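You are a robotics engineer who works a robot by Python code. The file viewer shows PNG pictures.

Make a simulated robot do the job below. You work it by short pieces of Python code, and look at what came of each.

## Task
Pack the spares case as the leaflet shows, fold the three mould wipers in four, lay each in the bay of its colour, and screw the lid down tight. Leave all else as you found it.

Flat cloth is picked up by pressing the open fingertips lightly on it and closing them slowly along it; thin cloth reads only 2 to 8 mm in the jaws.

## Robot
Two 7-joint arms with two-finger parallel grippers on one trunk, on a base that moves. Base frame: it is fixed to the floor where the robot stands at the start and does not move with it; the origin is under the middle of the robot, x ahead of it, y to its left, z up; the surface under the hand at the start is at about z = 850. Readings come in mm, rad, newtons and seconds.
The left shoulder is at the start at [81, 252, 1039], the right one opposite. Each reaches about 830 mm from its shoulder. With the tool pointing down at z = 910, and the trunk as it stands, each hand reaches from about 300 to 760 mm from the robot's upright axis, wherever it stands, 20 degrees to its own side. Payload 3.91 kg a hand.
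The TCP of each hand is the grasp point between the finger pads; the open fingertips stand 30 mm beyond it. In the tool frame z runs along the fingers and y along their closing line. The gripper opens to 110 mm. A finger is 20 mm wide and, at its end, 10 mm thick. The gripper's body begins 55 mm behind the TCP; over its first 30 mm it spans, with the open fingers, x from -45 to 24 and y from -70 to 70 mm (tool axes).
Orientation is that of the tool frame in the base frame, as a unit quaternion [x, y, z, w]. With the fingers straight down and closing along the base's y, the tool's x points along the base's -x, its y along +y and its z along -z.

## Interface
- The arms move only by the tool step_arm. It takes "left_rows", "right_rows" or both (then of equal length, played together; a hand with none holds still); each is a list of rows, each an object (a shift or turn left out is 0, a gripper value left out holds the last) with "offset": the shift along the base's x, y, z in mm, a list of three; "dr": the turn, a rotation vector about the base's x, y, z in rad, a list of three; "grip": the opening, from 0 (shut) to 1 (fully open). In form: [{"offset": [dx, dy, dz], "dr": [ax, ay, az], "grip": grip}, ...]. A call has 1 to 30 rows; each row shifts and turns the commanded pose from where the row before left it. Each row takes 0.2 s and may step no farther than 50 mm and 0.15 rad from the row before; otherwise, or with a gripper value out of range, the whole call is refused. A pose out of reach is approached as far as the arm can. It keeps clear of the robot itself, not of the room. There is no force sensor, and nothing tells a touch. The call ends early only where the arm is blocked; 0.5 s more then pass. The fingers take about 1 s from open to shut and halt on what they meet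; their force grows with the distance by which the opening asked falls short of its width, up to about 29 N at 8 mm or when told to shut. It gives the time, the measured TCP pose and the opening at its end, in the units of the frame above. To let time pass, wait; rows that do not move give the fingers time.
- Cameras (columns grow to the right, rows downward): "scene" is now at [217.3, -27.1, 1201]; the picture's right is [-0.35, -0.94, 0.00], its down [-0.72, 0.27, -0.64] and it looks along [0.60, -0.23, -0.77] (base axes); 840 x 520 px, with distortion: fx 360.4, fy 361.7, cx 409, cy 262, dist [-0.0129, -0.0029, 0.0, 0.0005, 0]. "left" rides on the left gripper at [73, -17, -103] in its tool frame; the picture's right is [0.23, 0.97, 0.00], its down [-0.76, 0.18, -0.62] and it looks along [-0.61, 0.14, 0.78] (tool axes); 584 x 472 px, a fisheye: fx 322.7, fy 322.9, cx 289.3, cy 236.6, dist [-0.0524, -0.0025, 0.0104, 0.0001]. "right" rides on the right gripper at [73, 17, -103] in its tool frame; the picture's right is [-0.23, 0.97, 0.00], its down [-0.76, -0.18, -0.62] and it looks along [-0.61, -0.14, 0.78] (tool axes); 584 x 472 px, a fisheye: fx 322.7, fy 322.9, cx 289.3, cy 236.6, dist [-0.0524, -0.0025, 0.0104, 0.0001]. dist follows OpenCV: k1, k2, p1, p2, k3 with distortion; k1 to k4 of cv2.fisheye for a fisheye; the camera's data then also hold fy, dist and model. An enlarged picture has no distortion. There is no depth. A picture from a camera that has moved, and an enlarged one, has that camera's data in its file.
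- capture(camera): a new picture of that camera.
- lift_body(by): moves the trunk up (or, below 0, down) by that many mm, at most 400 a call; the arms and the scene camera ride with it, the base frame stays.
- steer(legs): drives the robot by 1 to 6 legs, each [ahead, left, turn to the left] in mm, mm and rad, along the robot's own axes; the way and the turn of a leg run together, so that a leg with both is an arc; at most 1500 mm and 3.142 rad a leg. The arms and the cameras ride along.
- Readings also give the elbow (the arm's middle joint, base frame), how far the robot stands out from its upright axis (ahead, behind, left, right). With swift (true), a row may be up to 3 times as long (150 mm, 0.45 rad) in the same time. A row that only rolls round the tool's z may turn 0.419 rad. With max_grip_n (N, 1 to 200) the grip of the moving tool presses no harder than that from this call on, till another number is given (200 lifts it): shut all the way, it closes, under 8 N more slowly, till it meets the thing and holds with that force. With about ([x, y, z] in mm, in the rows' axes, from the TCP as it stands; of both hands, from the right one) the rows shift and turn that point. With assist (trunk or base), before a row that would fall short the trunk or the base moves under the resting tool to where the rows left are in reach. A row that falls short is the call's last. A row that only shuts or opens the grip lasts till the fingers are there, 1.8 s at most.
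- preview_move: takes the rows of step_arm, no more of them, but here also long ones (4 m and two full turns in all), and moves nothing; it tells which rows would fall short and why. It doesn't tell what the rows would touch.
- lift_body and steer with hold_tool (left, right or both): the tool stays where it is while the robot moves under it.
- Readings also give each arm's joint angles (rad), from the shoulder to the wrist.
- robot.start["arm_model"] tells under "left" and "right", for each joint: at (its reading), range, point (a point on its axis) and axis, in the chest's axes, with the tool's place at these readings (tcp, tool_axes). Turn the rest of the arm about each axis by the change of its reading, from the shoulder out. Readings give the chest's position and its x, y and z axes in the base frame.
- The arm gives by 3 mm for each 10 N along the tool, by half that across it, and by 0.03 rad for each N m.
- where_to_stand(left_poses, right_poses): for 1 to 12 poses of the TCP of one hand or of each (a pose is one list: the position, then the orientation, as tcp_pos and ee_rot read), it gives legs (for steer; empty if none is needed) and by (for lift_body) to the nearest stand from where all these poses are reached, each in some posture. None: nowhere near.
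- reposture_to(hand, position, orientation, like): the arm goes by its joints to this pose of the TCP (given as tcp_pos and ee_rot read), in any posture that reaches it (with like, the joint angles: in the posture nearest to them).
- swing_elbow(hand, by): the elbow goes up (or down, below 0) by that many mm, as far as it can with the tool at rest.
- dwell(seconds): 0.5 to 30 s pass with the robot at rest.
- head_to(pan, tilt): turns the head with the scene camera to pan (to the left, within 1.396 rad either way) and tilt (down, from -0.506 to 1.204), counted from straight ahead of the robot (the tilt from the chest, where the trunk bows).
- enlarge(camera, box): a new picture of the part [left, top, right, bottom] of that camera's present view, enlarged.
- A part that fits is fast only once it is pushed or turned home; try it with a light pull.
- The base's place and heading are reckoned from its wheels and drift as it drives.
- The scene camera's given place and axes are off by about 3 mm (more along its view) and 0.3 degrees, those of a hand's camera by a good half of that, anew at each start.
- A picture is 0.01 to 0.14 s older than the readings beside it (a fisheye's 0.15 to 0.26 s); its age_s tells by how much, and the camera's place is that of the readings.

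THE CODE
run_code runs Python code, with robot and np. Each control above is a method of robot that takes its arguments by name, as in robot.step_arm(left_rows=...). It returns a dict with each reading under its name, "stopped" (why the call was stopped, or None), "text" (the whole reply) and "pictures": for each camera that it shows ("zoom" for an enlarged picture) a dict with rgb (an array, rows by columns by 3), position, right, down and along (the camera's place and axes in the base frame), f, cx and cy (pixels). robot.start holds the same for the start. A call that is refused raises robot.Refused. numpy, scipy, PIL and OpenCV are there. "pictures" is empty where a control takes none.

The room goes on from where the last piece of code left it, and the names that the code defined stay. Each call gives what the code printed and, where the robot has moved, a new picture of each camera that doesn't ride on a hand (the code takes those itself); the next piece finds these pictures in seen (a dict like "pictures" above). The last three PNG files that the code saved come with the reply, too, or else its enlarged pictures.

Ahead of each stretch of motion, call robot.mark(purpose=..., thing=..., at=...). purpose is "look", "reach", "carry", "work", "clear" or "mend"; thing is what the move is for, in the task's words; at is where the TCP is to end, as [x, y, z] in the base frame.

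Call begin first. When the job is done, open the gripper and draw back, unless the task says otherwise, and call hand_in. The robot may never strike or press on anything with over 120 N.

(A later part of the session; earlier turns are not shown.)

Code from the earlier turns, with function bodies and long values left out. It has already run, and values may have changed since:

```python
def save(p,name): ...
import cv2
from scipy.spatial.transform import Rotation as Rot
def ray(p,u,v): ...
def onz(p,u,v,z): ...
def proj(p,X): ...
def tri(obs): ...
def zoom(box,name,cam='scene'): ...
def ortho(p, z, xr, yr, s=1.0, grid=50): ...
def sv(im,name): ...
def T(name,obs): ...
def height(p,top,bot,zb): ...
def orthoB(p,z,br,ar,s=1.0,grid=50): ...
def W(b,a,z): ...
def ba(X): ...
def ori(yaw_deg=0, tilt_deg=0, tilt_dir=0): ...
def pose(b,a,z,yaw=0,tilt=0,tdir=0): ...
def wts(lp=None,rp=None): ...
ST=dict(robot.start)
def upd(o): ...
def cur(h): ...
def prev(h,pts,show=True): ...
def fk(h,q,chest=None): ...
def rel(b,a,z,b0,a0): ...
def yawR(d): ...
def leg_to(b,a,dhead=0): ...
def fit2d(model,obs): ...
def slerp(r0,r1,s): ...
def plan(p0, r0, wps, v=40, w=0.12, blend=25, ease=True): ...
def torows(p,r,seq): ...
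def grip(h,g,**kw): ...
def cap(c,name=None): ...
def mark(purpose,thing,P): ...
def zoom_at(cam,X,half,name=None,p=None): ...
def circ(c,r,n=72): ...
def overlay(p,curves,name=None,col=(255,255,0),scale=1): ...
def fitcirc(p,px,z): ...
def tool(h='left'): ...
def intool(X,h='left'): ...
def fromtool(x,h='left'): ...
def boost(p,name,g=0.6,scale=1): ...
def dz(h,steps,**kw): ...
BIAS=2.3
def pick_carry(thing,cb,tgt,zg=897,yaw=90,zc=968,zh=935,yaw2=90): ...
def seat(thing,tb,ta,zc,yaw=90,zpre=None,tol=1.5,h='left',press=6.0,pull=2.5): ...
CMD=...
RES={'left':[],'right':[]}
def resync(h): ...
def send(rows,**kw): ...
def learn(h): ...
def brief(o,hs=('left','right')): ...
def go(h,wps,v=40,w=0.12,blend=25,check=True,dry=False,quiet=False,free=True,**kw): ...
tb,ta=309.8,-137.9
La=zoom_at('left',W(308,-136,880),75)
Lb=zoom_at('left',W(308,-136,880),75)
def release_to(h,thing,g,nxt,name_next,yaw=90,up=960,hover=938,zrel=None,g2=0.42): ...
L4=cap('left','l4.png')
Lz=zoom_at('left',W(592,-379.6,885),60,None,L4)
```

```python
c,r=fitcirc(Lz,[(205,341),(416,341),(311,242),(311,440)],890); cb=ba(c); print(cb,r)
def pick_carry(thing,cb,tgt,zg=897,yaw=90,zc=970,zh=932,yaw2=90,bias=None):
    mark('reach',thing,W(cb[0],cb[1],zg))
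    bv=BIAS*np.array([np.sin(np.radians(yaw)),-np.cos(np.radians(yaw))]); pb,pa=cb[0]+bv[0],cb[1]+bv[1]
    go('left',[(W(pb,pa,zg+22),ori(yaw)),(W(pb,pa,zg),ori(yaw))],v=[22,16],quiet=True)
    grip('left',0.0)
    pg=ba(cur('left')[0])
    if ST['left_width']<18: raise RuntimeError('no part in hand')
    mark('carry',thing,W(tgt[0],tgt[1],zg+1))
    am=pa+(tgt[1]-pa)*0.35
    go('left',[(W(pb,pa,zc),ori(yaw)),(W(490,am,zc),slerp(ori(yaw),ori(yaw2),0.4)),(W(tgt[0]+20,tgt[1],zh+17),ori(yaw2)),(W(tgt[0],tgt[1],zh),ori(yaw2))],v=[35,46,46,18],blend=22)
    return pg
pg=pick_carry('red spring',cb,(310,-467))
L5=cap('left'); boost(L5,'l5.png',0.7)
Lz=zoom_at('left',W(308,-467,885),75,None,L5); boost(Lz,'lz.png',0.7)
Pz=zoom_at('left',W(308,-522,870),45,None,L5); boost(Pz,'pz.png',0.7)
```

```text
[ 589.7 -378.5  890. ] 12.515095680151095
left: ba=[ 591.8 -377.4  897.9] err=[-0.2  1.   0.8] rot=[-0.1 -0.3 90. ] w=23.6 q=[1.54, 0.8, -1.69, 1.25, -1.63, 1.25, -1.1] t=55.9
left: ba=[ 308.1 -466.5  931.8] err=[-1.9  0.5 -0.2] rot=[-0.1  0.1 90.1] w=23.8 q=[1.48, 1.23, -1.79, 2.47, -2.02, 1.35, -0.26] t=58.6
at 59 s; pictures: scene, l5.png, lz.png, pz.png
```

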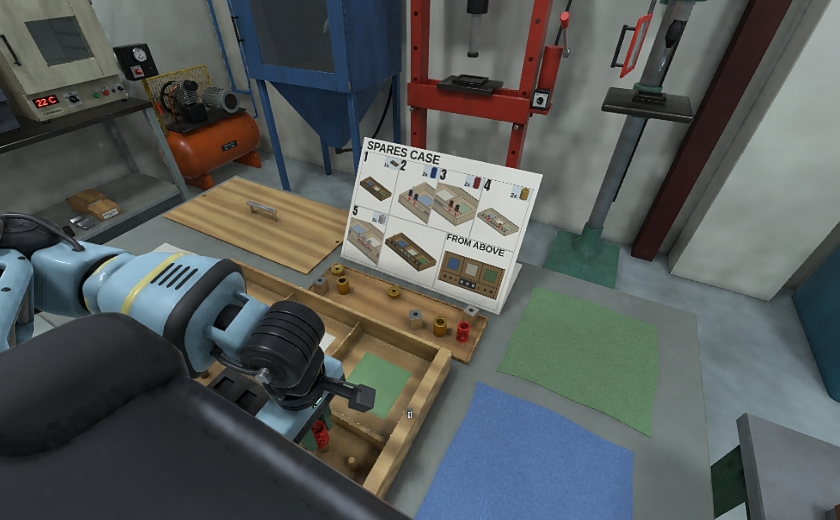

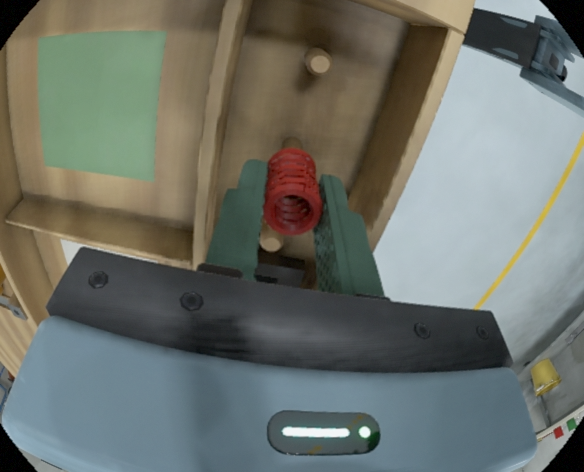

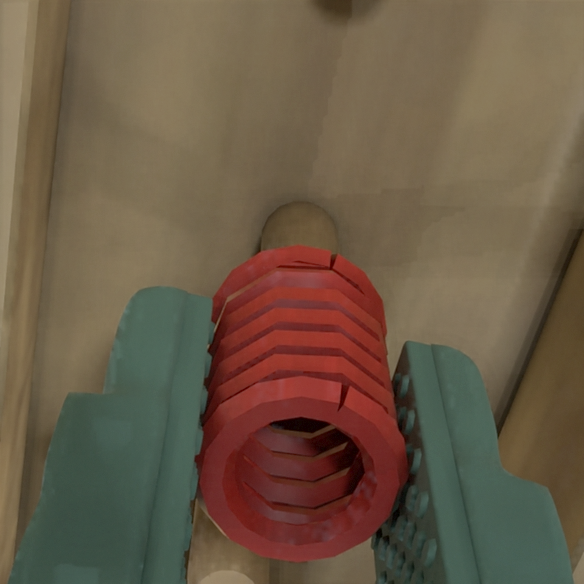

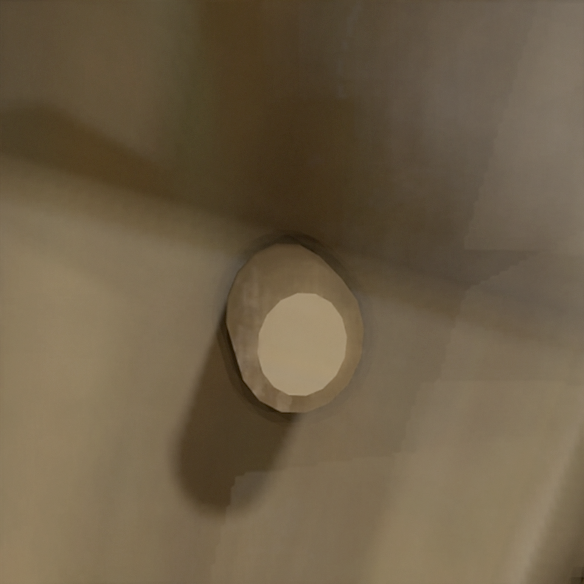

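```python
zt=cur('left')[0][2]-7.9
c,r=fitcirc(Lz,[(199,469),(406,469),(302,377),(302,561)],zt); print('top',ba(c),r,intool(c))
c2,r2=fitcirc(Lz,[(212,310),(387,328),(302,246),(240,267),(361,272)],zt-35); print('bot',ba(c2),r2,intool(c2))
c3,r3=fitcirc(Pz,[(258,344),(347,344),(302,293),(302,396)],881); print('next peg',ba(c3),r3)
c4,r4=fitcirc(Lz,[(261,240),(340,240),(301,201),(273,213),(329,213)],856); print('peg base',ba(c4),r4)
part=(ba(c)+ba(c2))[:2]/2; peg=(ba(c3)[:2]+[0,55]+ba(c4)[:2])/2
tb,ta=ba(cur('left')[0])[:2]+peg-part; print('target',tb,ta)
zc=898.9
def seat(thing,tb,ta,zc,yaw=90,press=8,h='left',zpre=None):
    mark('work',thing,W(tb,ta,zc)); z0=ba(CMD[h][0])[2]
    zpre=zpre or zc+28
    return go(h,[(W(tb,ta,zpre),ori(yaw)),(W(tb,ta,zpre-8),ori(yaw)),(W(tb,ta,zc),ori(yaw)),(W(tb,ta,zc-press),ori(yaw))],v=[5,6,12,4],blend=0,check=False,free=False)
if np.hypot(tb-310,ta+467)<6:
    seat('red spring',tb,ta,zc,press=9)
    La=zoom_at('left',W(308,-467,880),75); boost(La,'la.png',0.7)
    if cur('left')[0][2]<zc+2:
        dz('left',[4,2.5])
        send({'left':[{'grip':0.0},{'offset':[0,0,0]}]},max_grip_n=2); brief({},('left',))
        dz('left',[2.5,2,2,0])
        Lb=zoom_at('left',W(308,-467,880),75); boost(Lb,'lb.png',0.7)
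```

```text
top [ 306.8 -466.   923.9] 12.667701558750162 [-0.6  1.3  7.9]
bot [ 307.4 -466.9  888.9] 12.582412501356687 [ 0.2  0.7 42.9]
next peg [ 306.8 -522.8  881. ] 4.376157468823742
peg base [ 306.8 -467.   856. ] 6.514087991466746
target 307.77039772856904 -467.5353499198212
left: ba=[ 307.9 -467.1  896.8] err=[0.1 0.4 6.9] rot=[-0.4 -0.  90.2] w=24.0 q=[1.43, 1.19, -1.85, 2.4, -2.11, 1.28, -0.25] t=60.5
left: ba=[ 308.3 -467.1  897.1] err=[0.5 0.5 0.7] rot=[-0.2 -0.1 90. ] w=23.8 q=[1.43, 1.19, -1.85, 2.41, -2.11, 1.28, -0.25] t=61.2
left: ba=[ 308.2 -467.1  897.1] err=[0.4 0.5 0.7] rot=[-0.1 -0.1 90. ] w=24.3 q=[1.43, 1.19, -1.85, 2.41, -2.12, 1.28, -0.24] t=61.8
left: ba=[ 308.2 -465.9  903.3] err=[0.4 1.6 0.4] rot=[-0.1 -0.  90. ] w=24.3 q=[1.44, 1.2, -1.84, 2.42, -2.1, 1.3, -0.25] t=62.7
at 63 s; pictures: scene, la.png, lb.png
```

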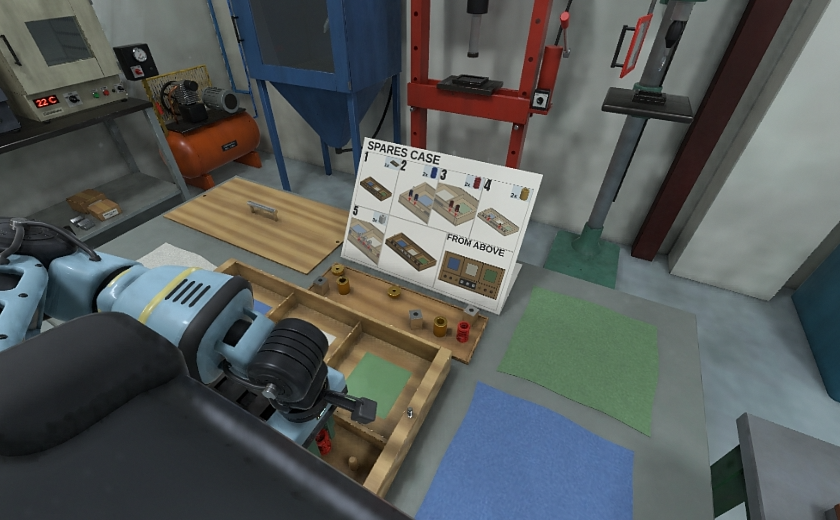

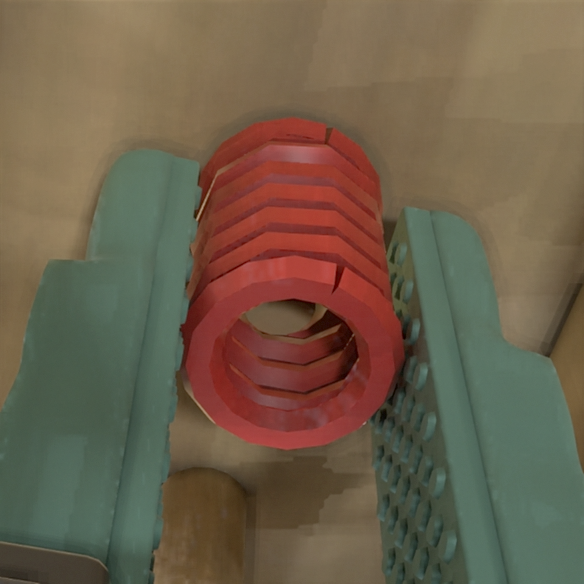

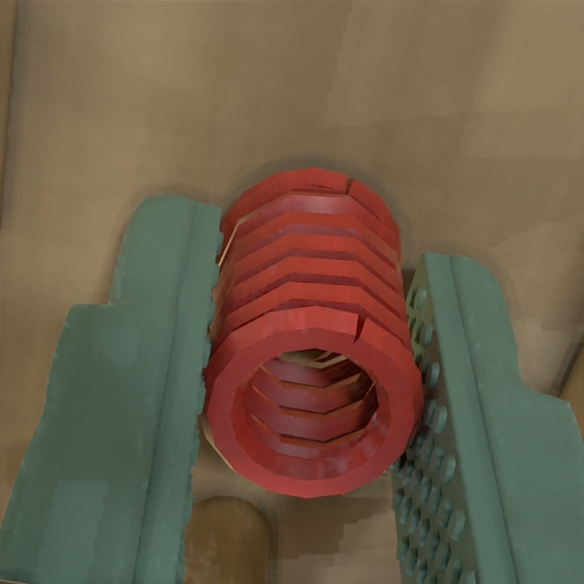

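```python
c,r=fitcirc(La,[(186,353),(403,353),(294,257),(294,449)],896.8-7.9); 
Pq=np.array(La['position']); print('pressed top', ba(c), r)
mark('work','red spring',W(tb,ta,897))
go('left',[(W(tb,ta,897),ori(90),0.0),(W(tb,ta,891),ori(90),0.0)],v=[3,3],blend=0,check=False,free=False,max_grip_n=200)
def release_to(h,thing,g,nxt,name_next,yaw=90,up=958,hover=938,g2=0.42,zlow=932):
    p=ba(CMD[h][0]); r=CMD[h][1]; zm=cur(h)[0][2]
    mark('clear',thing,W(p[0],p[1],zlow))
    send({h:[{'offset':[0,0,float(np.clip(zm-1.5-p[2],-20,20))]},{'grip':g}]},max_grip_n=200)
    mark('reach',name_next,W(nxt[0],nxt[1],897))
    am=p[1]+(nxt[1]-p[1])*0.35
    go(h,[(W(p[0],p[1],zlow+6),r,g),(W(420,am,up),slerp(r,ori(yaw),0.4),g2),(W(nxt[0],nxt[1],up),ori(yaw),g2),(W(nxt[0],nxt[1],hover),ori(yaw),g2)],v=[30,46,46,25],w=0.13,blend=14)
release_to('left','red spring',0.38,(612.5+BIAS,-576),'red spring')
L4=cap('left','l4.png')
Lz=zoom_at('left',W(612.5,-576,885),60,None,L4); boost(Lz,'lz.png',0.7)
```

```text
pressed top [ 307.5 -465.7  888.9] 12.824624727211939
left: ba=[ 308.1 -467.7  896.2] err=[ 0.3 -0.1  5.2] rot=[-0.4 -0.2 90.1] w=23.6 q=[1.42, 1.19, -1.84, 2.4, -2.12, 1.28, -0.24] t=64.0
left: ba=[ 614.9 -577.1  937.3] err=[ 0.1 -1.1 -0.7] rot=[ 0.1  0.3 90.4] w=46.6 q=[1.59, 0.42, -1.64, 1.19, -1.66, 1.38, -0.77] t=67.4
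at 67 s; pictures: scene, l4.png, lz.png
```

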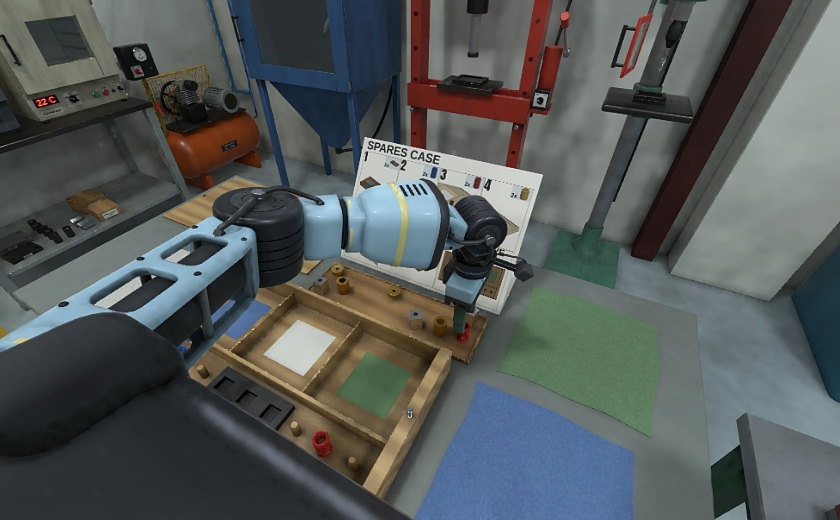

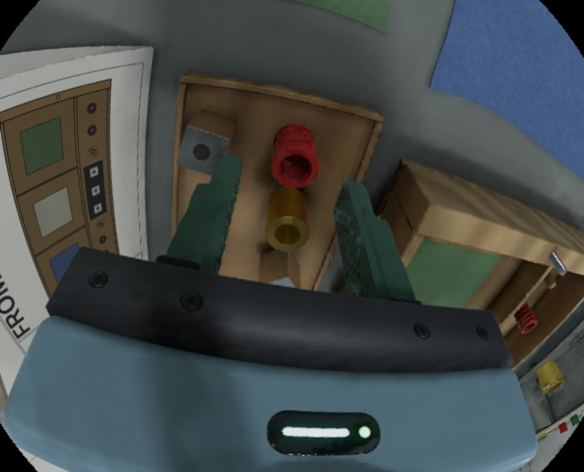

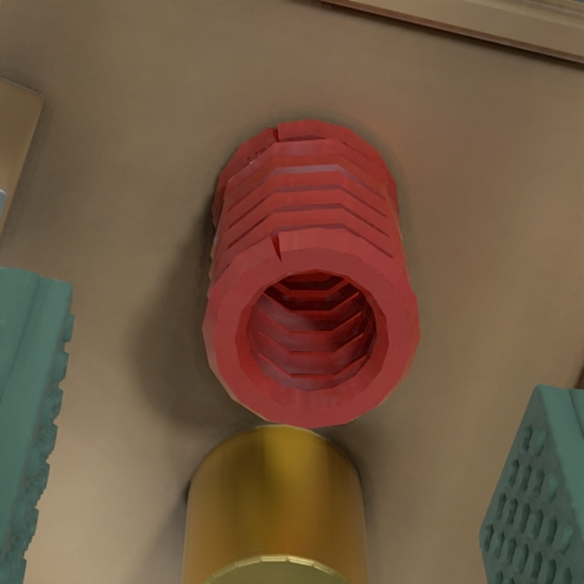

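```python
c,r=fitcirc(Lz,[(202,328),(420,328),(311,228),(311,428)],890); cb=ba(c); print(cb,r)
print('bush2',ba(onz(L4,287,233,887)),'block3',ba(onz(L4,202,152,887)))
Lblk3=zoom_at('left',W(662,-574,885),45,None,L4)
BIAS=1.8
pg=pick_carry('red spring',cb,(308.3,-522.6))
L5=cap('left'); boost(L5,'l5.png',0.7)
Lz=zoom_at('left',W(308,-522,885),75,None,L5); boost(Lz,'lz.png',0.7); boost(Lblk3,'blk3.png',0.7)
```

```text
[ 610.8 -576.5  890. ] 12.444497557646502
bush2 [ 604.9 -531.6  887. ] block3 [ 660.5 -574.1  887. ]
left: ba=[ 613.5 -575.7  897.2] err=[0.8 0.8 0.2] rot=[ 0.1  0.1 90.2] w=23.4 q=[1.53, 0.4, -1.66, 1.14, -1.7, 1.32, -0.79] t=69.1
left: ba=[ 307.7 -520.7  933.5] err=[-0.6  1.9  1.5] rot=[ 0.1  0.1 90.4] w=23.5 q=[1.5, 1.02, -1.8, 2.47, -2.02, 1.4, -0.06] t=71.7
at 72 s; pictures: scene, l5.png, lz.png, blk3.png
```

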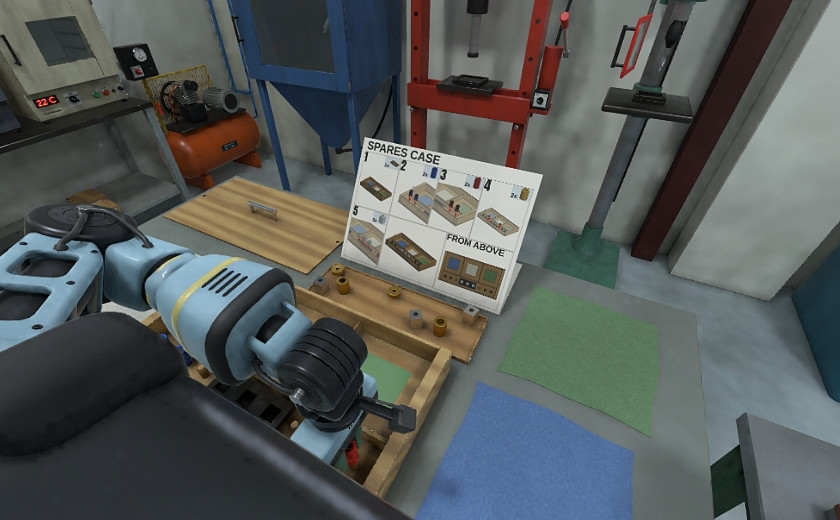

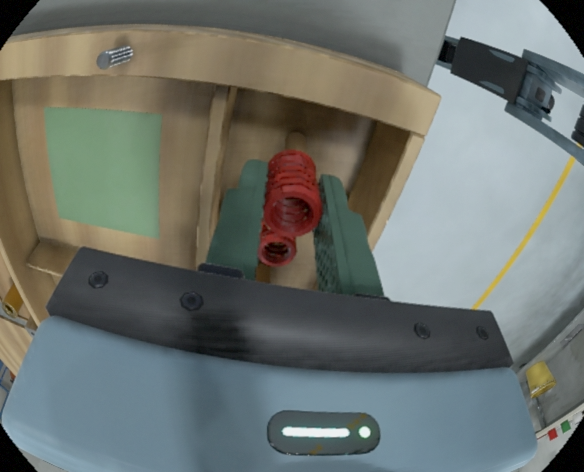

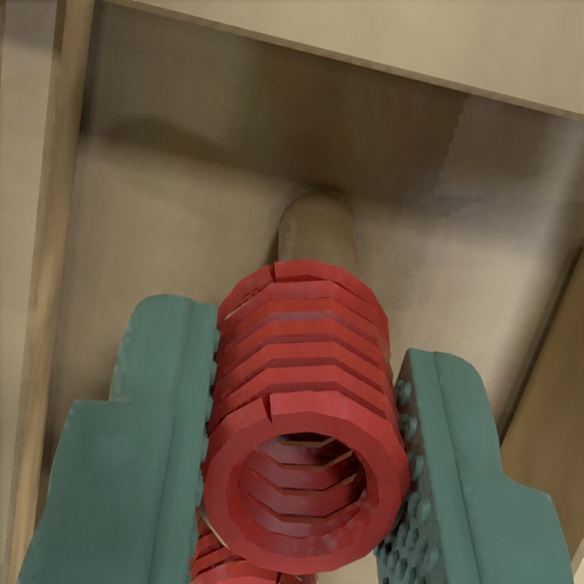

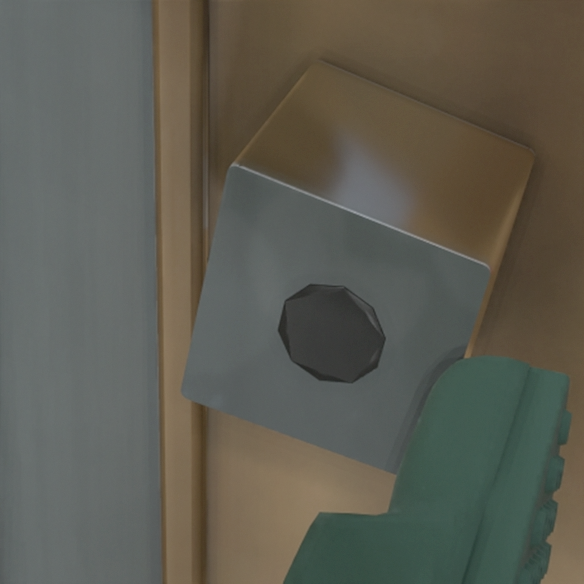

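```python
zt=cur('left')[0][2]-7.2
c,r=fitcirc(Lz,[(202,484),(411,484),(306,391),(306,577)],zt); print('top',ba(c),r,intool(c))
c2,r2=fitcirc(Lz,[(217,322),(390,340),(305,259),(243,281),(365,286)],zt-35); print('bot',ba(c2),r2,intool(c2))
c4,r4=fitcirc(Lz,[(278,232),(356,232),(318,193),(290,205),(346,205)],856); print('peg base',ba(c4),r4)
part=(ba(c)+ba(c2))[:2]/2; peg=(np.array([306.8,-522.8])+2*ba(c4)[:2])/3
tb,ta=ba(cur('left')[0])[:2]+peg-part; print('target',tb,ta)
print('block3 corners',[ba(onz(Lblk3,u,v,887)) for u,v in [(232,164),(491,265),(181,396)]],[ba(onz(Lblk3,u,v,855)) for u,v in [(318,58),(536,151)]])
assert np.hypot(tb-308,ta+522.6)<4
seat('red spring',tb,ta,897.5,press=6)
La=zoom_at('left',W(308,-522,880),75); boost(La,'la.png',0.7)
assert cur('left')[0][2]<900
release_to('left','red spring',0.38,(604.9+BIAS,-531.2),'brass bush',g2=0.44)
L4=cap('left','l4.png')
Lz=zoom_at('left',W(605,-531,882),60,None,L4); boost(Lz,'lz.png',0.7)
```

```text
top [ 306.5 -520.8  926.3] 12.591884698356468 [0.1 1.2 7.2]
bot [ 306.9 -521.6  891.3] 12.240714342656993 [ 0.9  0.7 42.2]
peg base [ 304.6 -524.1  856. ] 6.371602290025319
target 306.38611265669306 -523.1863143749949
block3 corners [array([ 670. , -587.8,  887. ]), array([ 646.8, -583.9,  887. ]), array([ 674.4, -564.2,  887. ])] [array([ 669.8, -588.2,  855. ]), array([ 646.8, -584. ,  855. ])]
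left: ba=[ 307.4 -522.9  896.5] err=[1.  0.3 5. ] rot=[-0.4 -0.  90.2] w=22.8 q=[1.44, 0.99, -1.87, 2.41, -2.12, 1.34, -0.05] t=73.2
left: ba=[ 607.8 -533.   937.6] err=[ 1.1 -1.8 -0.4] rot=[ 0.  -0.1 90.2] w=48.6 q=[1.61, 0.53, -1.67, 1.27, -1.66, 1.36, -0.8] t=76.3
at 76 s; pictures: scene, la.png, l4.png, lz.png
```

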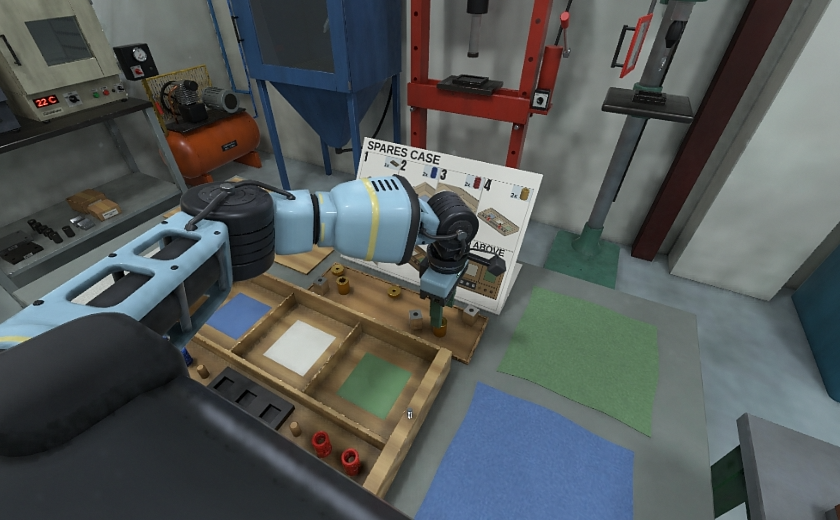

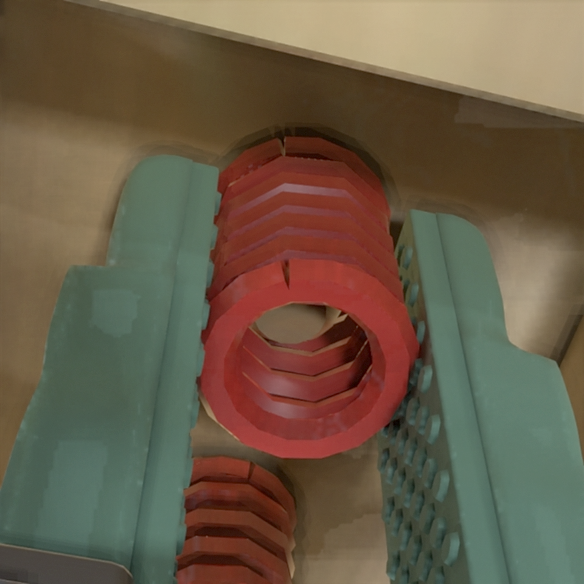

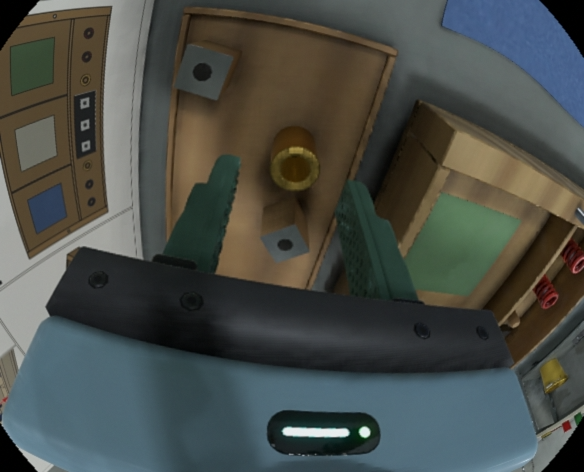

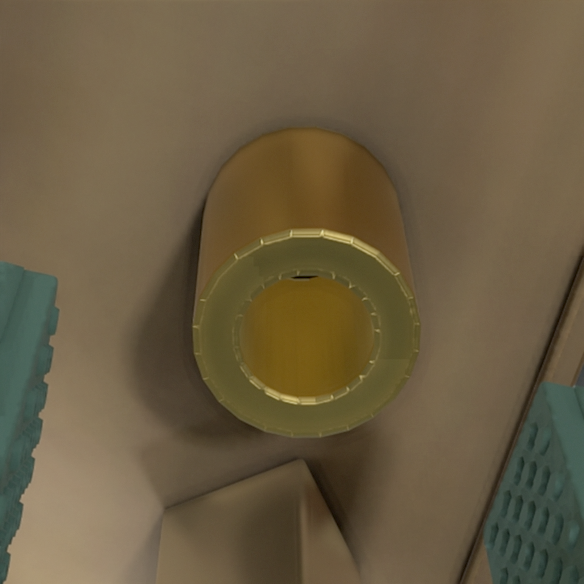

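```python
c,r=fitcirc(Lz,[(192,333),(421,333),(306,228),(306,438)],887); cb=ba(c); print(cb,r)
ci,ri=fitcirc(Lz,[(237,337),(378,337),(307,275),(307,401)],887); print('inner',ba(ci),ri)
c2,r2=fitcirc(Lz,[(203,212),(303,127),(399,195),(232,152),(372,152)],855); print('bot',ba(c2),r2)
Lblk2=zoom_at('left',W(599,-478,880),45,None,L4); boost(Lblk2,'blk2.png',0.7)
Lblk3b=zoom_at('left',W(661,-574,880),45,None,L4)
pg=pick_carry('brass bush',cb,(308.3,-412.5),zg=896,zh=931)
L5=cap('left')
Lz=zoom_at('left',W(308,-412,885),75,None,L5); boost(Lz,'lz.png',0.7); boost(L5,'l5.png',0.7)
```

```text
[ 603.4 -530.5  887. ] 13.425828811799299
inner [ 603.2 -530.3  887. ] 8.180881715883663
bot [ 603.6 -530.7  855. ] 13.503103111307674
left: ba=[ 605.9 -530.4  895.6] err=[ 0.6  0.  -0.3] rot=[ 0.1 -0.2 90.2] w=26.1 q=[1.54, 0.51, -1.68, 1.22, -1.69, 1.29, -0.83] t=78.2
left: ba=[ 308.6 -412.1  930.4] err=[ 0.3  0.4 -0.6] rot=[ 0.1 -0.2 90.2] w=26.1 q=[1.47, 1.41, -1.77, 2.43, -1.99, 1.3, -0.47] t=81.0
at 81 s; pictures: scene, blk2.png, lz.png, l5.png
```

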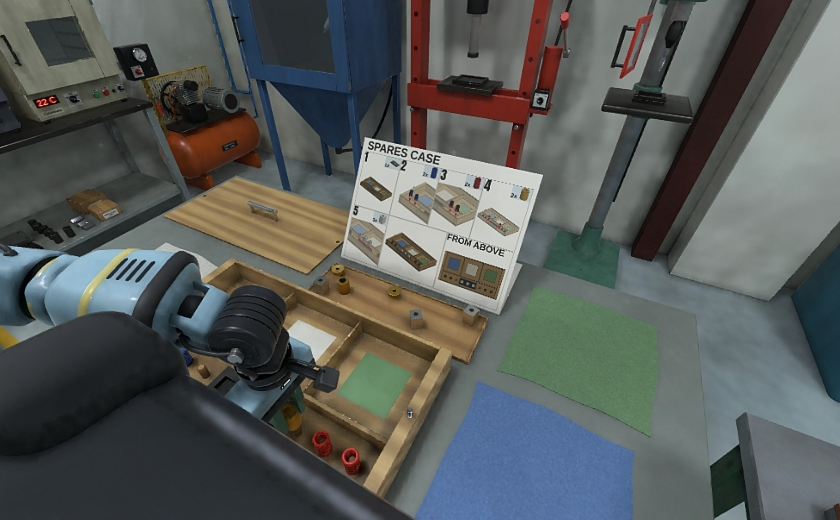

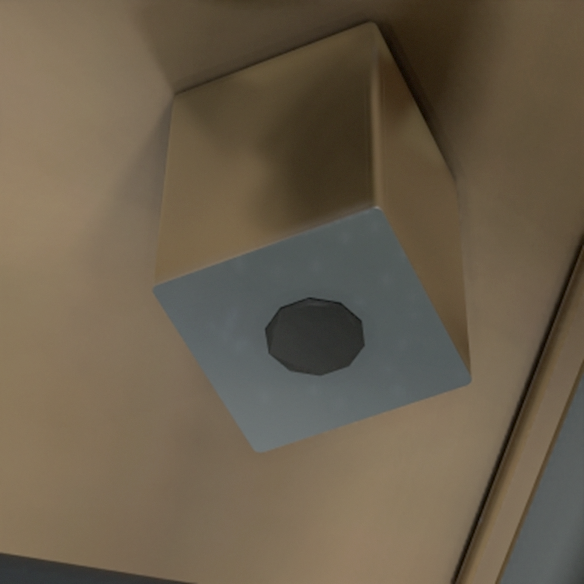

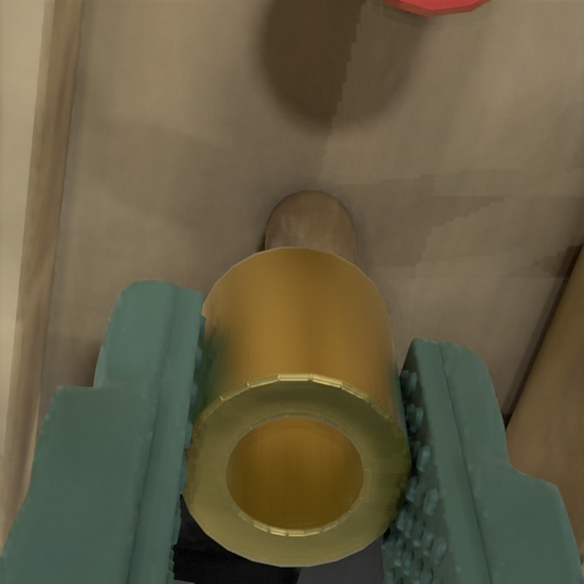

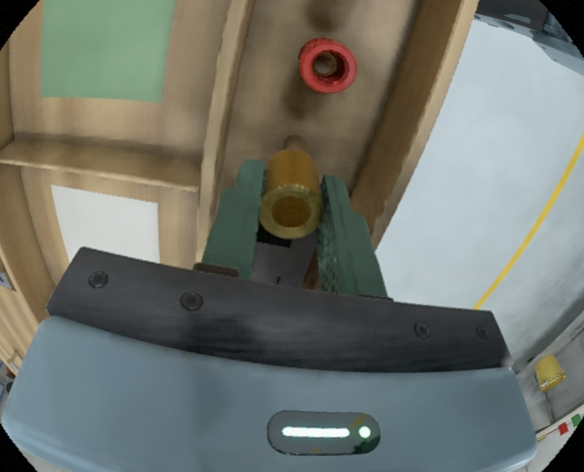

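```python
zt=cur('left')[0][2]-8.6
c,r=fitcirc(Lz,[(183,471),(411,471),(297,374),(297,568)],zt); print('top',ba(c),r,intool(c))
c2,r2=fitcirc(Lz,[(204,305),(390,320),(298,247),(234,265),(362,270)],zt-32); print('bot',ba(c2),r2,intool(c2))
c4,r4=fitcirc(Lz,[(265,238),(356,238),(310,190),(278,204),(342,204)],855); print('peg base',ba(c4),r4)
print('red1 peg top',ba(onz(L5,326,64.5,880.5)))
part=(ba(c)+ba(c2))[:2]/2; peg=(np.array([306.8,-412.4])+ba(c4)[:2])/2
tb,ta=ba(cur('left')[0])[:2]+peg-part; print('target',tb,ta)
assert np.hypot(tb-308,ta+412.5)<4
seat('brass bush',tb,ta,895.5,press=7)
La=zoom_at('left',W(308,-412,880),75); boost(La,'la.png',0.7)
if cur('left')[0][2]<898.5:
    dz('left',[3,2.5])
    send({'left':[{'grip':0.0},{'offset':[0,0,0]}]},max_grip_n=2.5); brief({},('left',))
    dz('left',[2.5,2,2,0])
    Lb=zoom_at('left',W(308,-412,880),75); boost(Lb,'lb.png',0.7)
```

```text
top [ 306.9 -409.6  921.8] 13.760644943364957 [-2.5  1.7  8.6]
bot [ 307.4 -411.2  889.8] 13.52209647871607 [-0.7  1.2 40.6]
peg base [ 305.  -412.3  855. ] 7.472549409407978
red1 peg top [ 304.3 -468.2  880.5]
target 307.3388990194148 -414.02533931592427
left: ba=[ 308.2 -414.5  897.1] err=[ 0.9 -0.4  8.6] rot=[ 0.2 -0.4 90.3] w=26.1 q=[1.44, 1.36, -1.87, 2.38, -2.08, 1.22, -0.44] t=82.9
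left: ba=[ 308.3 -414.6  897.1] err=[ 0.9 -0.6  3.1] rot=[ 0.2 -0.4 90.3] w=26.1 q=[1.45, 1.36, -1.87, 2.38, -2.08, 1.22, -0.44] t=83.5
left: ba=[ 308.3 -414.5  897.1] err=[ 0.9 -0.5  3.1] rot=[ 0.1 -0.1 89.8] w=26.5 q=[1.45, 1.36, -1.87, 2.38, -2.08, 1.22, -0.45] t=84.0
left: ba=[ 308.9 -414.6  901.4] err=[ 1.5 -0.6  0.9] rot=[ 0.  -0.3 89.6] w=26.2 q=[1.45, 1.37, -1.86, 2.39, -2.07, 1.23, -0.45] t=84.9
at 85 s; pictures: scene, la.png, lb.png
```

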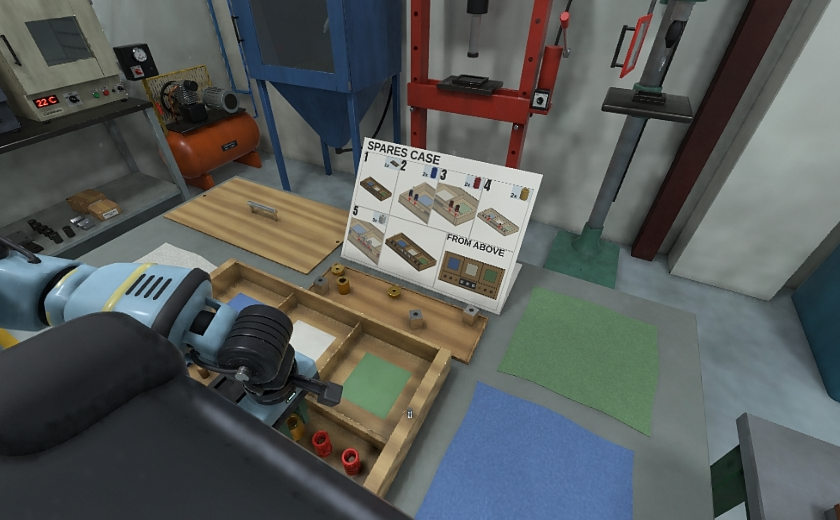

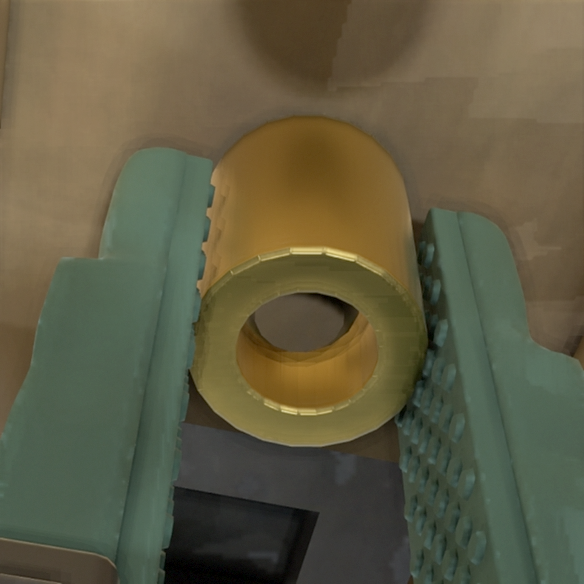

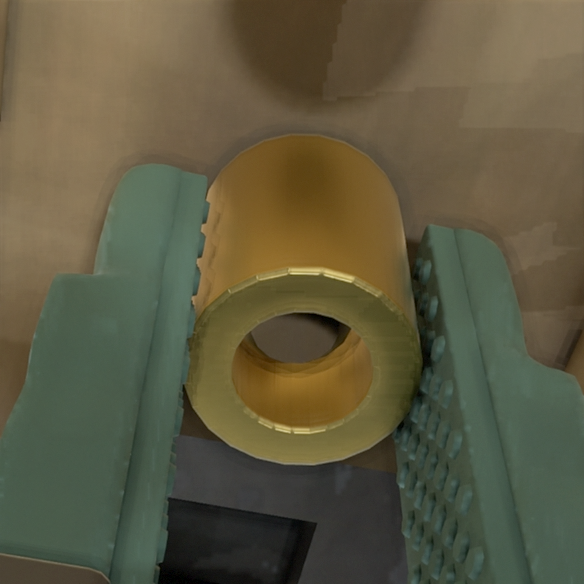

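```python
mark('work','brass bush',W(tb,ta,897))
go('left',[(W(tb+0.5,ta,897),ori(90),0.0),(W(tb+0.5,ta,893),ori(90),0.0)],v=[3,4],blend=0,check=False,free=False,max_grip_n=200)
release_to('left','brass bush',0.40,(612.5+BIAS,-286.4),'brass bush',g2=0.44)
L4=cap('left','l4.png')
Lz=zoom_at('left',W(612.5,-286.4,882),60,None,L4); boost(Lz,'lz.png',0.7)
Lblk1=zoom_at('left',W(588.5,-242.5,880),45,None,L4); boost(Lblk1,'blk1.png',0.7)
```

```text
left: ba=[ 306.8 -414.   897.5] err=[-1.  -0.   4.5] rot=[ 0.1 -0.2 89.8] w=25.6 q=[1.44, 1.36, -1.86, 2.38, -2.08, 1.22, -0.44] t=86.0
left: ba=[ 613.6 -284.9  937.7] err=[-0.7  1.5 -0.3] rot=[-0.   0.1 89.8] w=48.4 q=[1.6, 0.84, -1.67, 1.0, -1.54, 1.33, -1.4] t=89.4
at 89 s; pictures: scene, l4.png, lz.png, blk1.png
```

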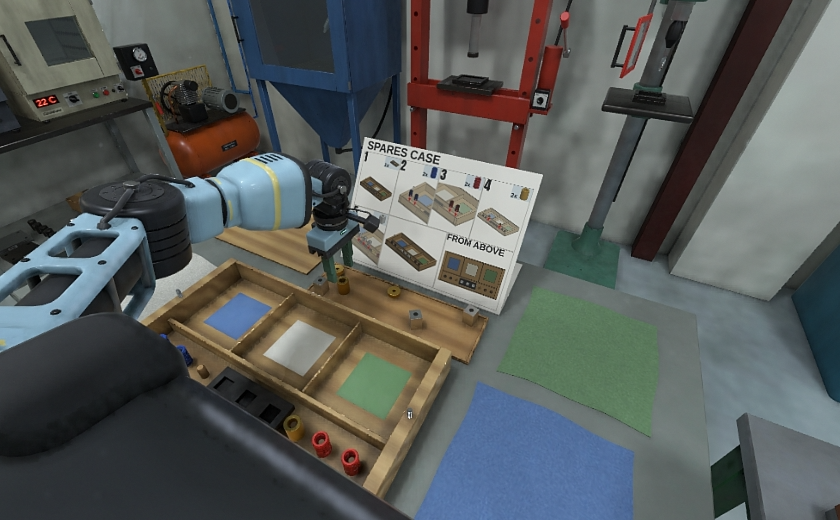

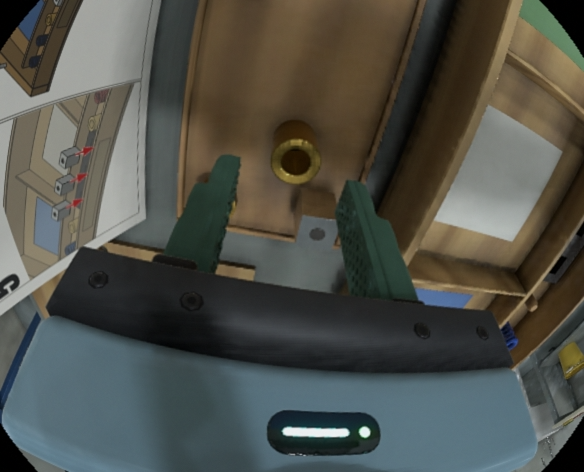

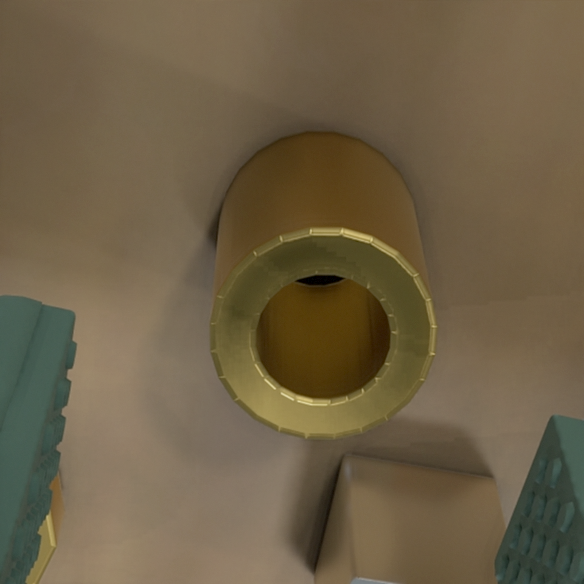

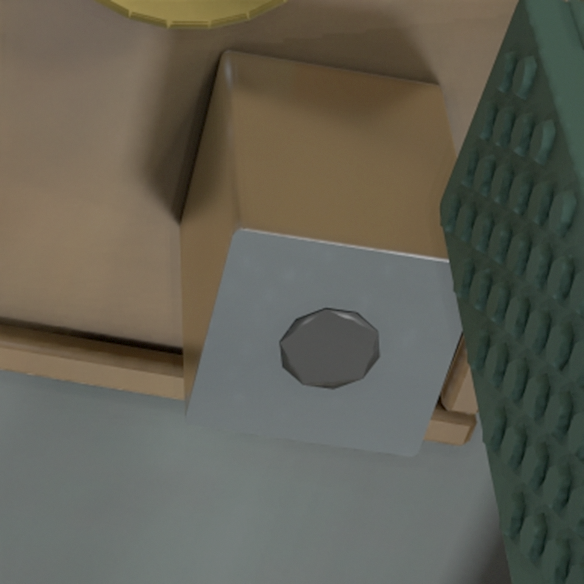

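```python
c,r=fitcirc(Lz,[(209,333),(438,333),(323,227),(323,440)],887); cb=ba(c); print(cb,r)
pg=pick_carry('brass bush',cb,(309.8,-192.4),zg=896,zh=931)
L5=cap('left')
Lz=zoom_at('left',W(308,-192,885),75,None,L5); boost(Lz,'lz.png',0.7); boost(L5,'l5.png',0.7)
Pk1=zoom_at('left',W(308,-247,865),50,None,L5); boost(Pk1,'pk1.png',0.45)
```

```text
[ 609.1 -286.4  887. ] 13.432121427215414
left: ba=[ 610.2 -285.8  895.8] err=[-0.6  0.5 -0.1] rot=[-0.   0.1 89.8] w=25.8 q=[1.52, 0.8, -1.67, 0.94, -1.54, 1.25, -1.42] t=91.2
left: ba=[ 308.6 -192.   931. ] err=[-1.2  0.4  0. ] rot=[-0.   0.1 89.8] w=25.8 q=[1.57, 1.78, -1.81, 1.98, -1.71, 1.16, -1.34] t=94.0
at 94 s; pictures: scene, lz.png, l5.png, pk1.png
```

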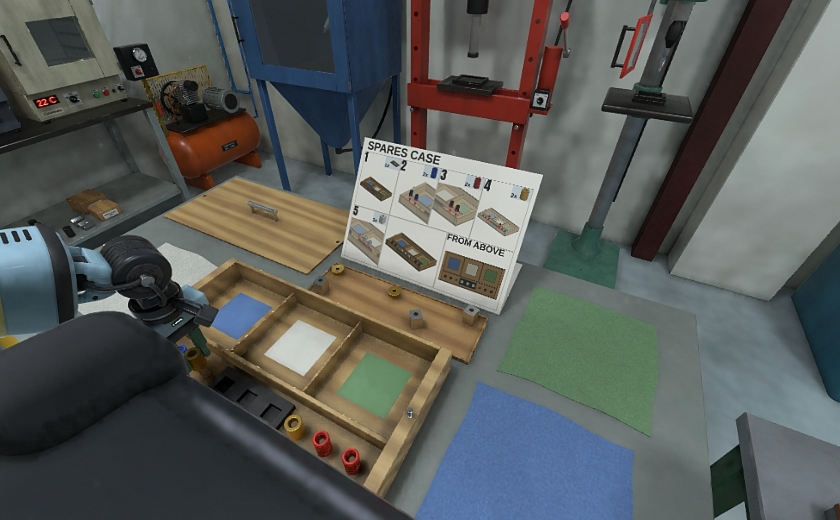

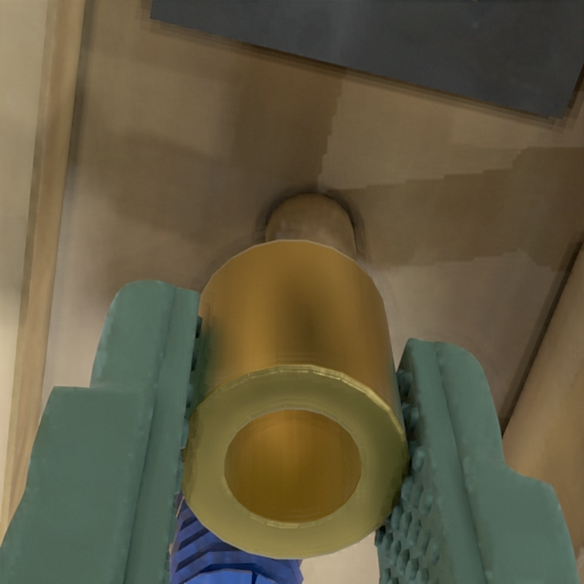

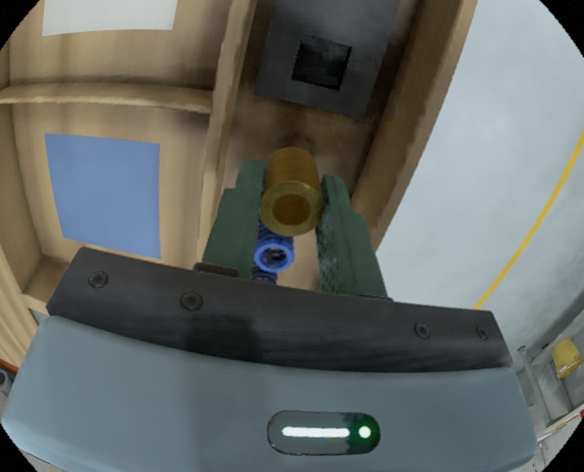

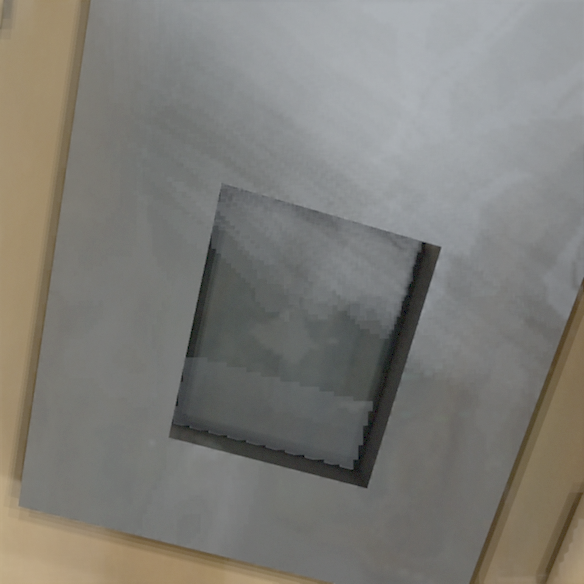

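```python
zt=cur('left')[0][2]-8.8
c,r=fitcirc(Lz,[(181,462),(408,462),(295,364),(295,559)],zt); print('top',ba(c),r,intool(c))
c2,r2=fitcirc(Lz,[(200,299),(385,314),(294,239),(230,258),(358,263)],zt-32); print('bot',ba(c2),r2,intool(c2))
c4,r4=fitcirc(Lz,[(266,238),(356,238),(311,193),(279,207),(343,207)],856); print('peg base',ba(c4),r4)
part=(ba(c)+ba(c2))[:2]/2; peg=(np.array([308.2,-192.4])+ba(c4)[:2])/2
tb,ta=ba(cur('left')[0])[:2]+peg-part; print('target',tb,ta)
def quad(p,px,z):
    Q=np.array([ba(onz(p,u,v,z))[:2] for u,v in px]); E=np.roll(Q,-1,0)-Q
    an=np.degrees(np.arctan2(E[:,1],E[:,0])); an=(an+45)%90-45
    print('centre',Q.mean(0).round(2).tolist(),'sides',np.linalg.norm(E,axis=1).round(2).tolist(),'angles',an.round(2).tolist()); return Q.mean(0),an.mean()
print('pocket1'); quad(Pk1,[(221,183),(441,246),(368,488),(168,437)],868)
print('block1'); cb1,an1=quad(Lblk1,[(237,228),(478,264),(416,458),(185,426)],887)
print('block2'); cb2,an2=quad(Lblk2,[(151,289),(379,205),(472,383),(257,454)],887)
print('block1 hole',ba(onz(Lblk1,330,348,887)),'edge',ba(onz(Lblk1,243,229,887)),ba(onz(Lblk1,448,260,887)),'left',ba(onz(Lblk1,235,236,887)),ba(onz(Lblk1,188,415,887)))
assert np.hypot(tb-309.5,ta+192.4)<4
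seat('brass bush',tb,ta,897,press=6)
La=zoom_at('left',W(308,-192,880),75); boost(La,'la.png',0.7)
assert cur('left')[0][2]<899.5
release_to('left','brass bush',0.40,(cb1[0]+BIAS,cb1[1]),'steel block',g2=0.42,yaw=90+an1)
L4=cap('left','l4.png')
Lz=zoom_at('left',W(cb1[0],cb1[1],880),55,None,L4); boost(Lz,'lz.png',0.7)
```

```text
top [ 307.9 -191.2  922.2] 13.53530709654053 [-0.8  0.7  8.8]
bot [ 308.6 -192.7  890.2] 13.224154649442388 [ 0.6 -0.  40.8]
peg base [ 305.  -192.5  856. ] 7.325159608077072
target 306.961162909877 -192.53394995814375
pocket1
centre [305.48, -247.24] sides [25.65, 25.67, 25.84, 25.66] angles [0.24, 0.55, 0.22, 0.13]
block1
centre [585.11, -242.69] sides [22.88, 24.27, 23.6, 24.25] angles [2.67, 3.88, 2.62, 2.2]
block2
centre [596.99, -478.62] sides [23.82, 23.86, 23.6, 23.61] angles [38.0, 36.61, 37.42, 37.14]
block1 hole [ 585.  -242.7  887. ] edge [ 596.6 -254.3  887. ] [ 577.2 -255.1  887. ] left [ 597.1 -253.4  887. ] [ 596.3 -231.5  887. ]
left: ba=[ 309.5 -193.2  897.2] err=[ 2.6 -0.7  6.2] rot=[-0.1 -0.  90. ] w=25.8 q=[1.51, 1.74, -1.87, 1.94, -1.74, 1.05, -1.32] t=95.5
left: ba=[ 585.9 -243.5  938.2] err=[-1.  -0.8  0.2] rot=[-0.2 -0.3 92.9] w=45.9 q=[1.6, 0.95, -1.68, 1.06, -1.53, 1.31, -1.4] t=98.8
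at 99 s; pictures: scene, la.png, l4.png, lz.png
```

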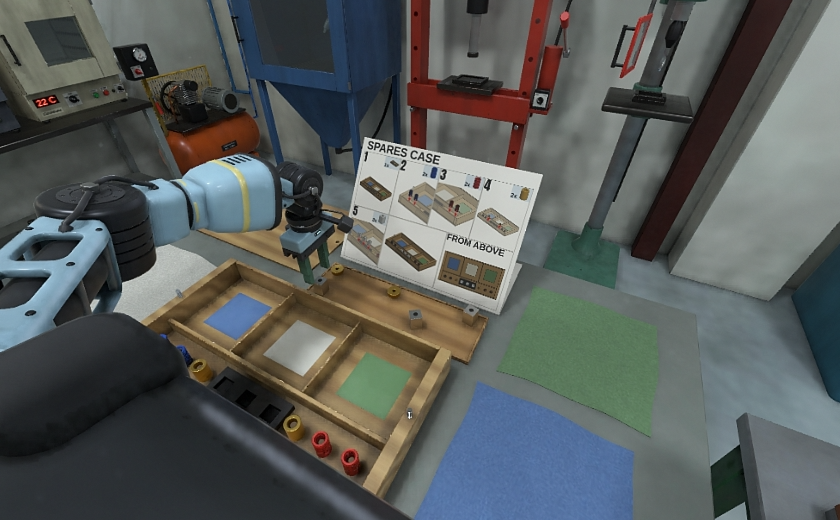

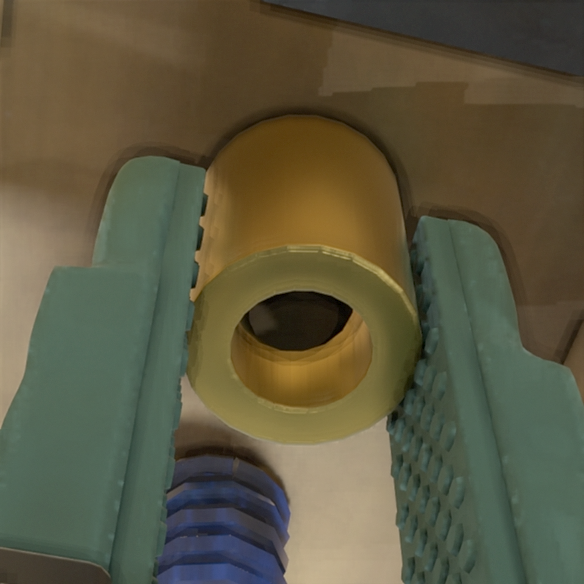

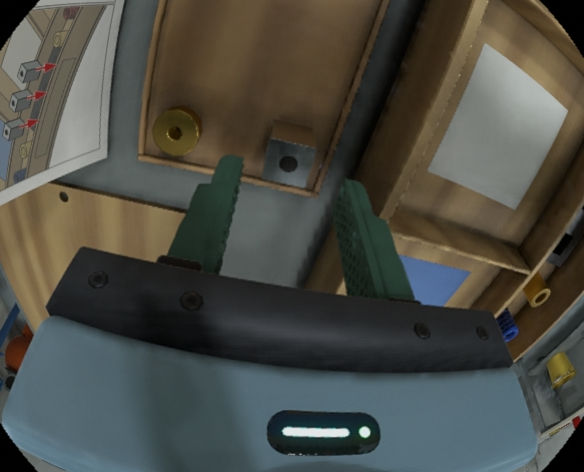

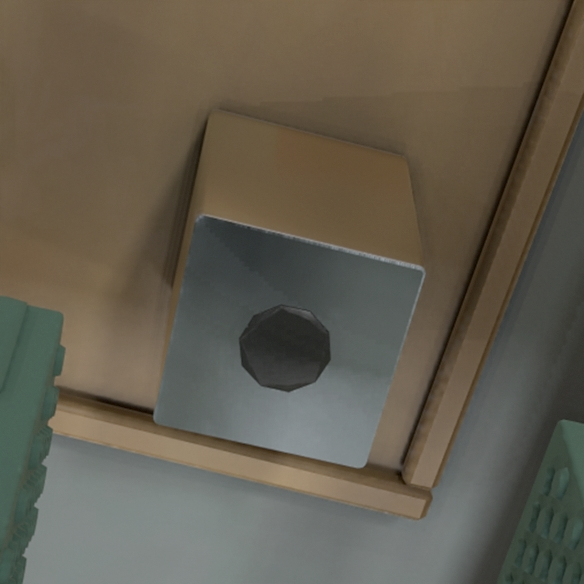

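```python
print('cam in tool',intool(L4['position']).round(2).tolist(),intool(Lz['position']).round(2).tolist(),L4['age_s'],Lz['age_s'])
quad(Lz,[(199,213),(427,268),(366,470),(151,422)],887)
o=upd(robot.dwell(seconds=0.5)); brief(o,('left',))
L4b=cap('left'); Lzb=zoom_at('left',W(cb1[0],cb1[1],880),55,None,L4); boost(Lzb,'lz.png',0.7)
print('cam in tool',intool(L4b['position']).round(2).tolist(),(L4b['position']-L4['position']).round(2).tolist())
g1=cv2.cvtColor(Lz['rgb'].astype(np.uint8),cv2.COLOR_RGB2GRAY).astype(np.float32)[60:500,120:480]; g2=cv2.cvtColor(Lzb['rgb'].astype(np.uint8),cv2.COLOR_RGB2GRAY).astype(np.float32)[60:500,120:480]
print(cv2.phaseCorrelate(g1,g2),Lz['cx'],Lzb['cx'],Lz['cy'],Lzb['cy'])
```

```text
cam in tool [70.23, -16.64, -102.77] [70.23, -16.64, -102.77] 0.251 0.251
centre [585.93, -241.69] sides [24.18, 24.59, 24.82, 24.5] angles [2.18, 2.92, 1.98, 1.44]
left: ba=[ 585.8 -243.4  938.1] err=[-1.  -0.7  0.1] rot=[-0.2 -0.3 92.9] w=45.9 q=[1.6, 0.96, -1.68, 1.07, -1.53, 1.31, -1.4] t=99.3
cam in tool [70.23, -16.64, -102.87] [-0.1, 0.0, 0.0]
((3.3743070488801266, 5.771049856150654), 0.7014610769012828) 288.0 288.0 702.1 702.1
at 99 s; pictures: scene, lz.png
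```

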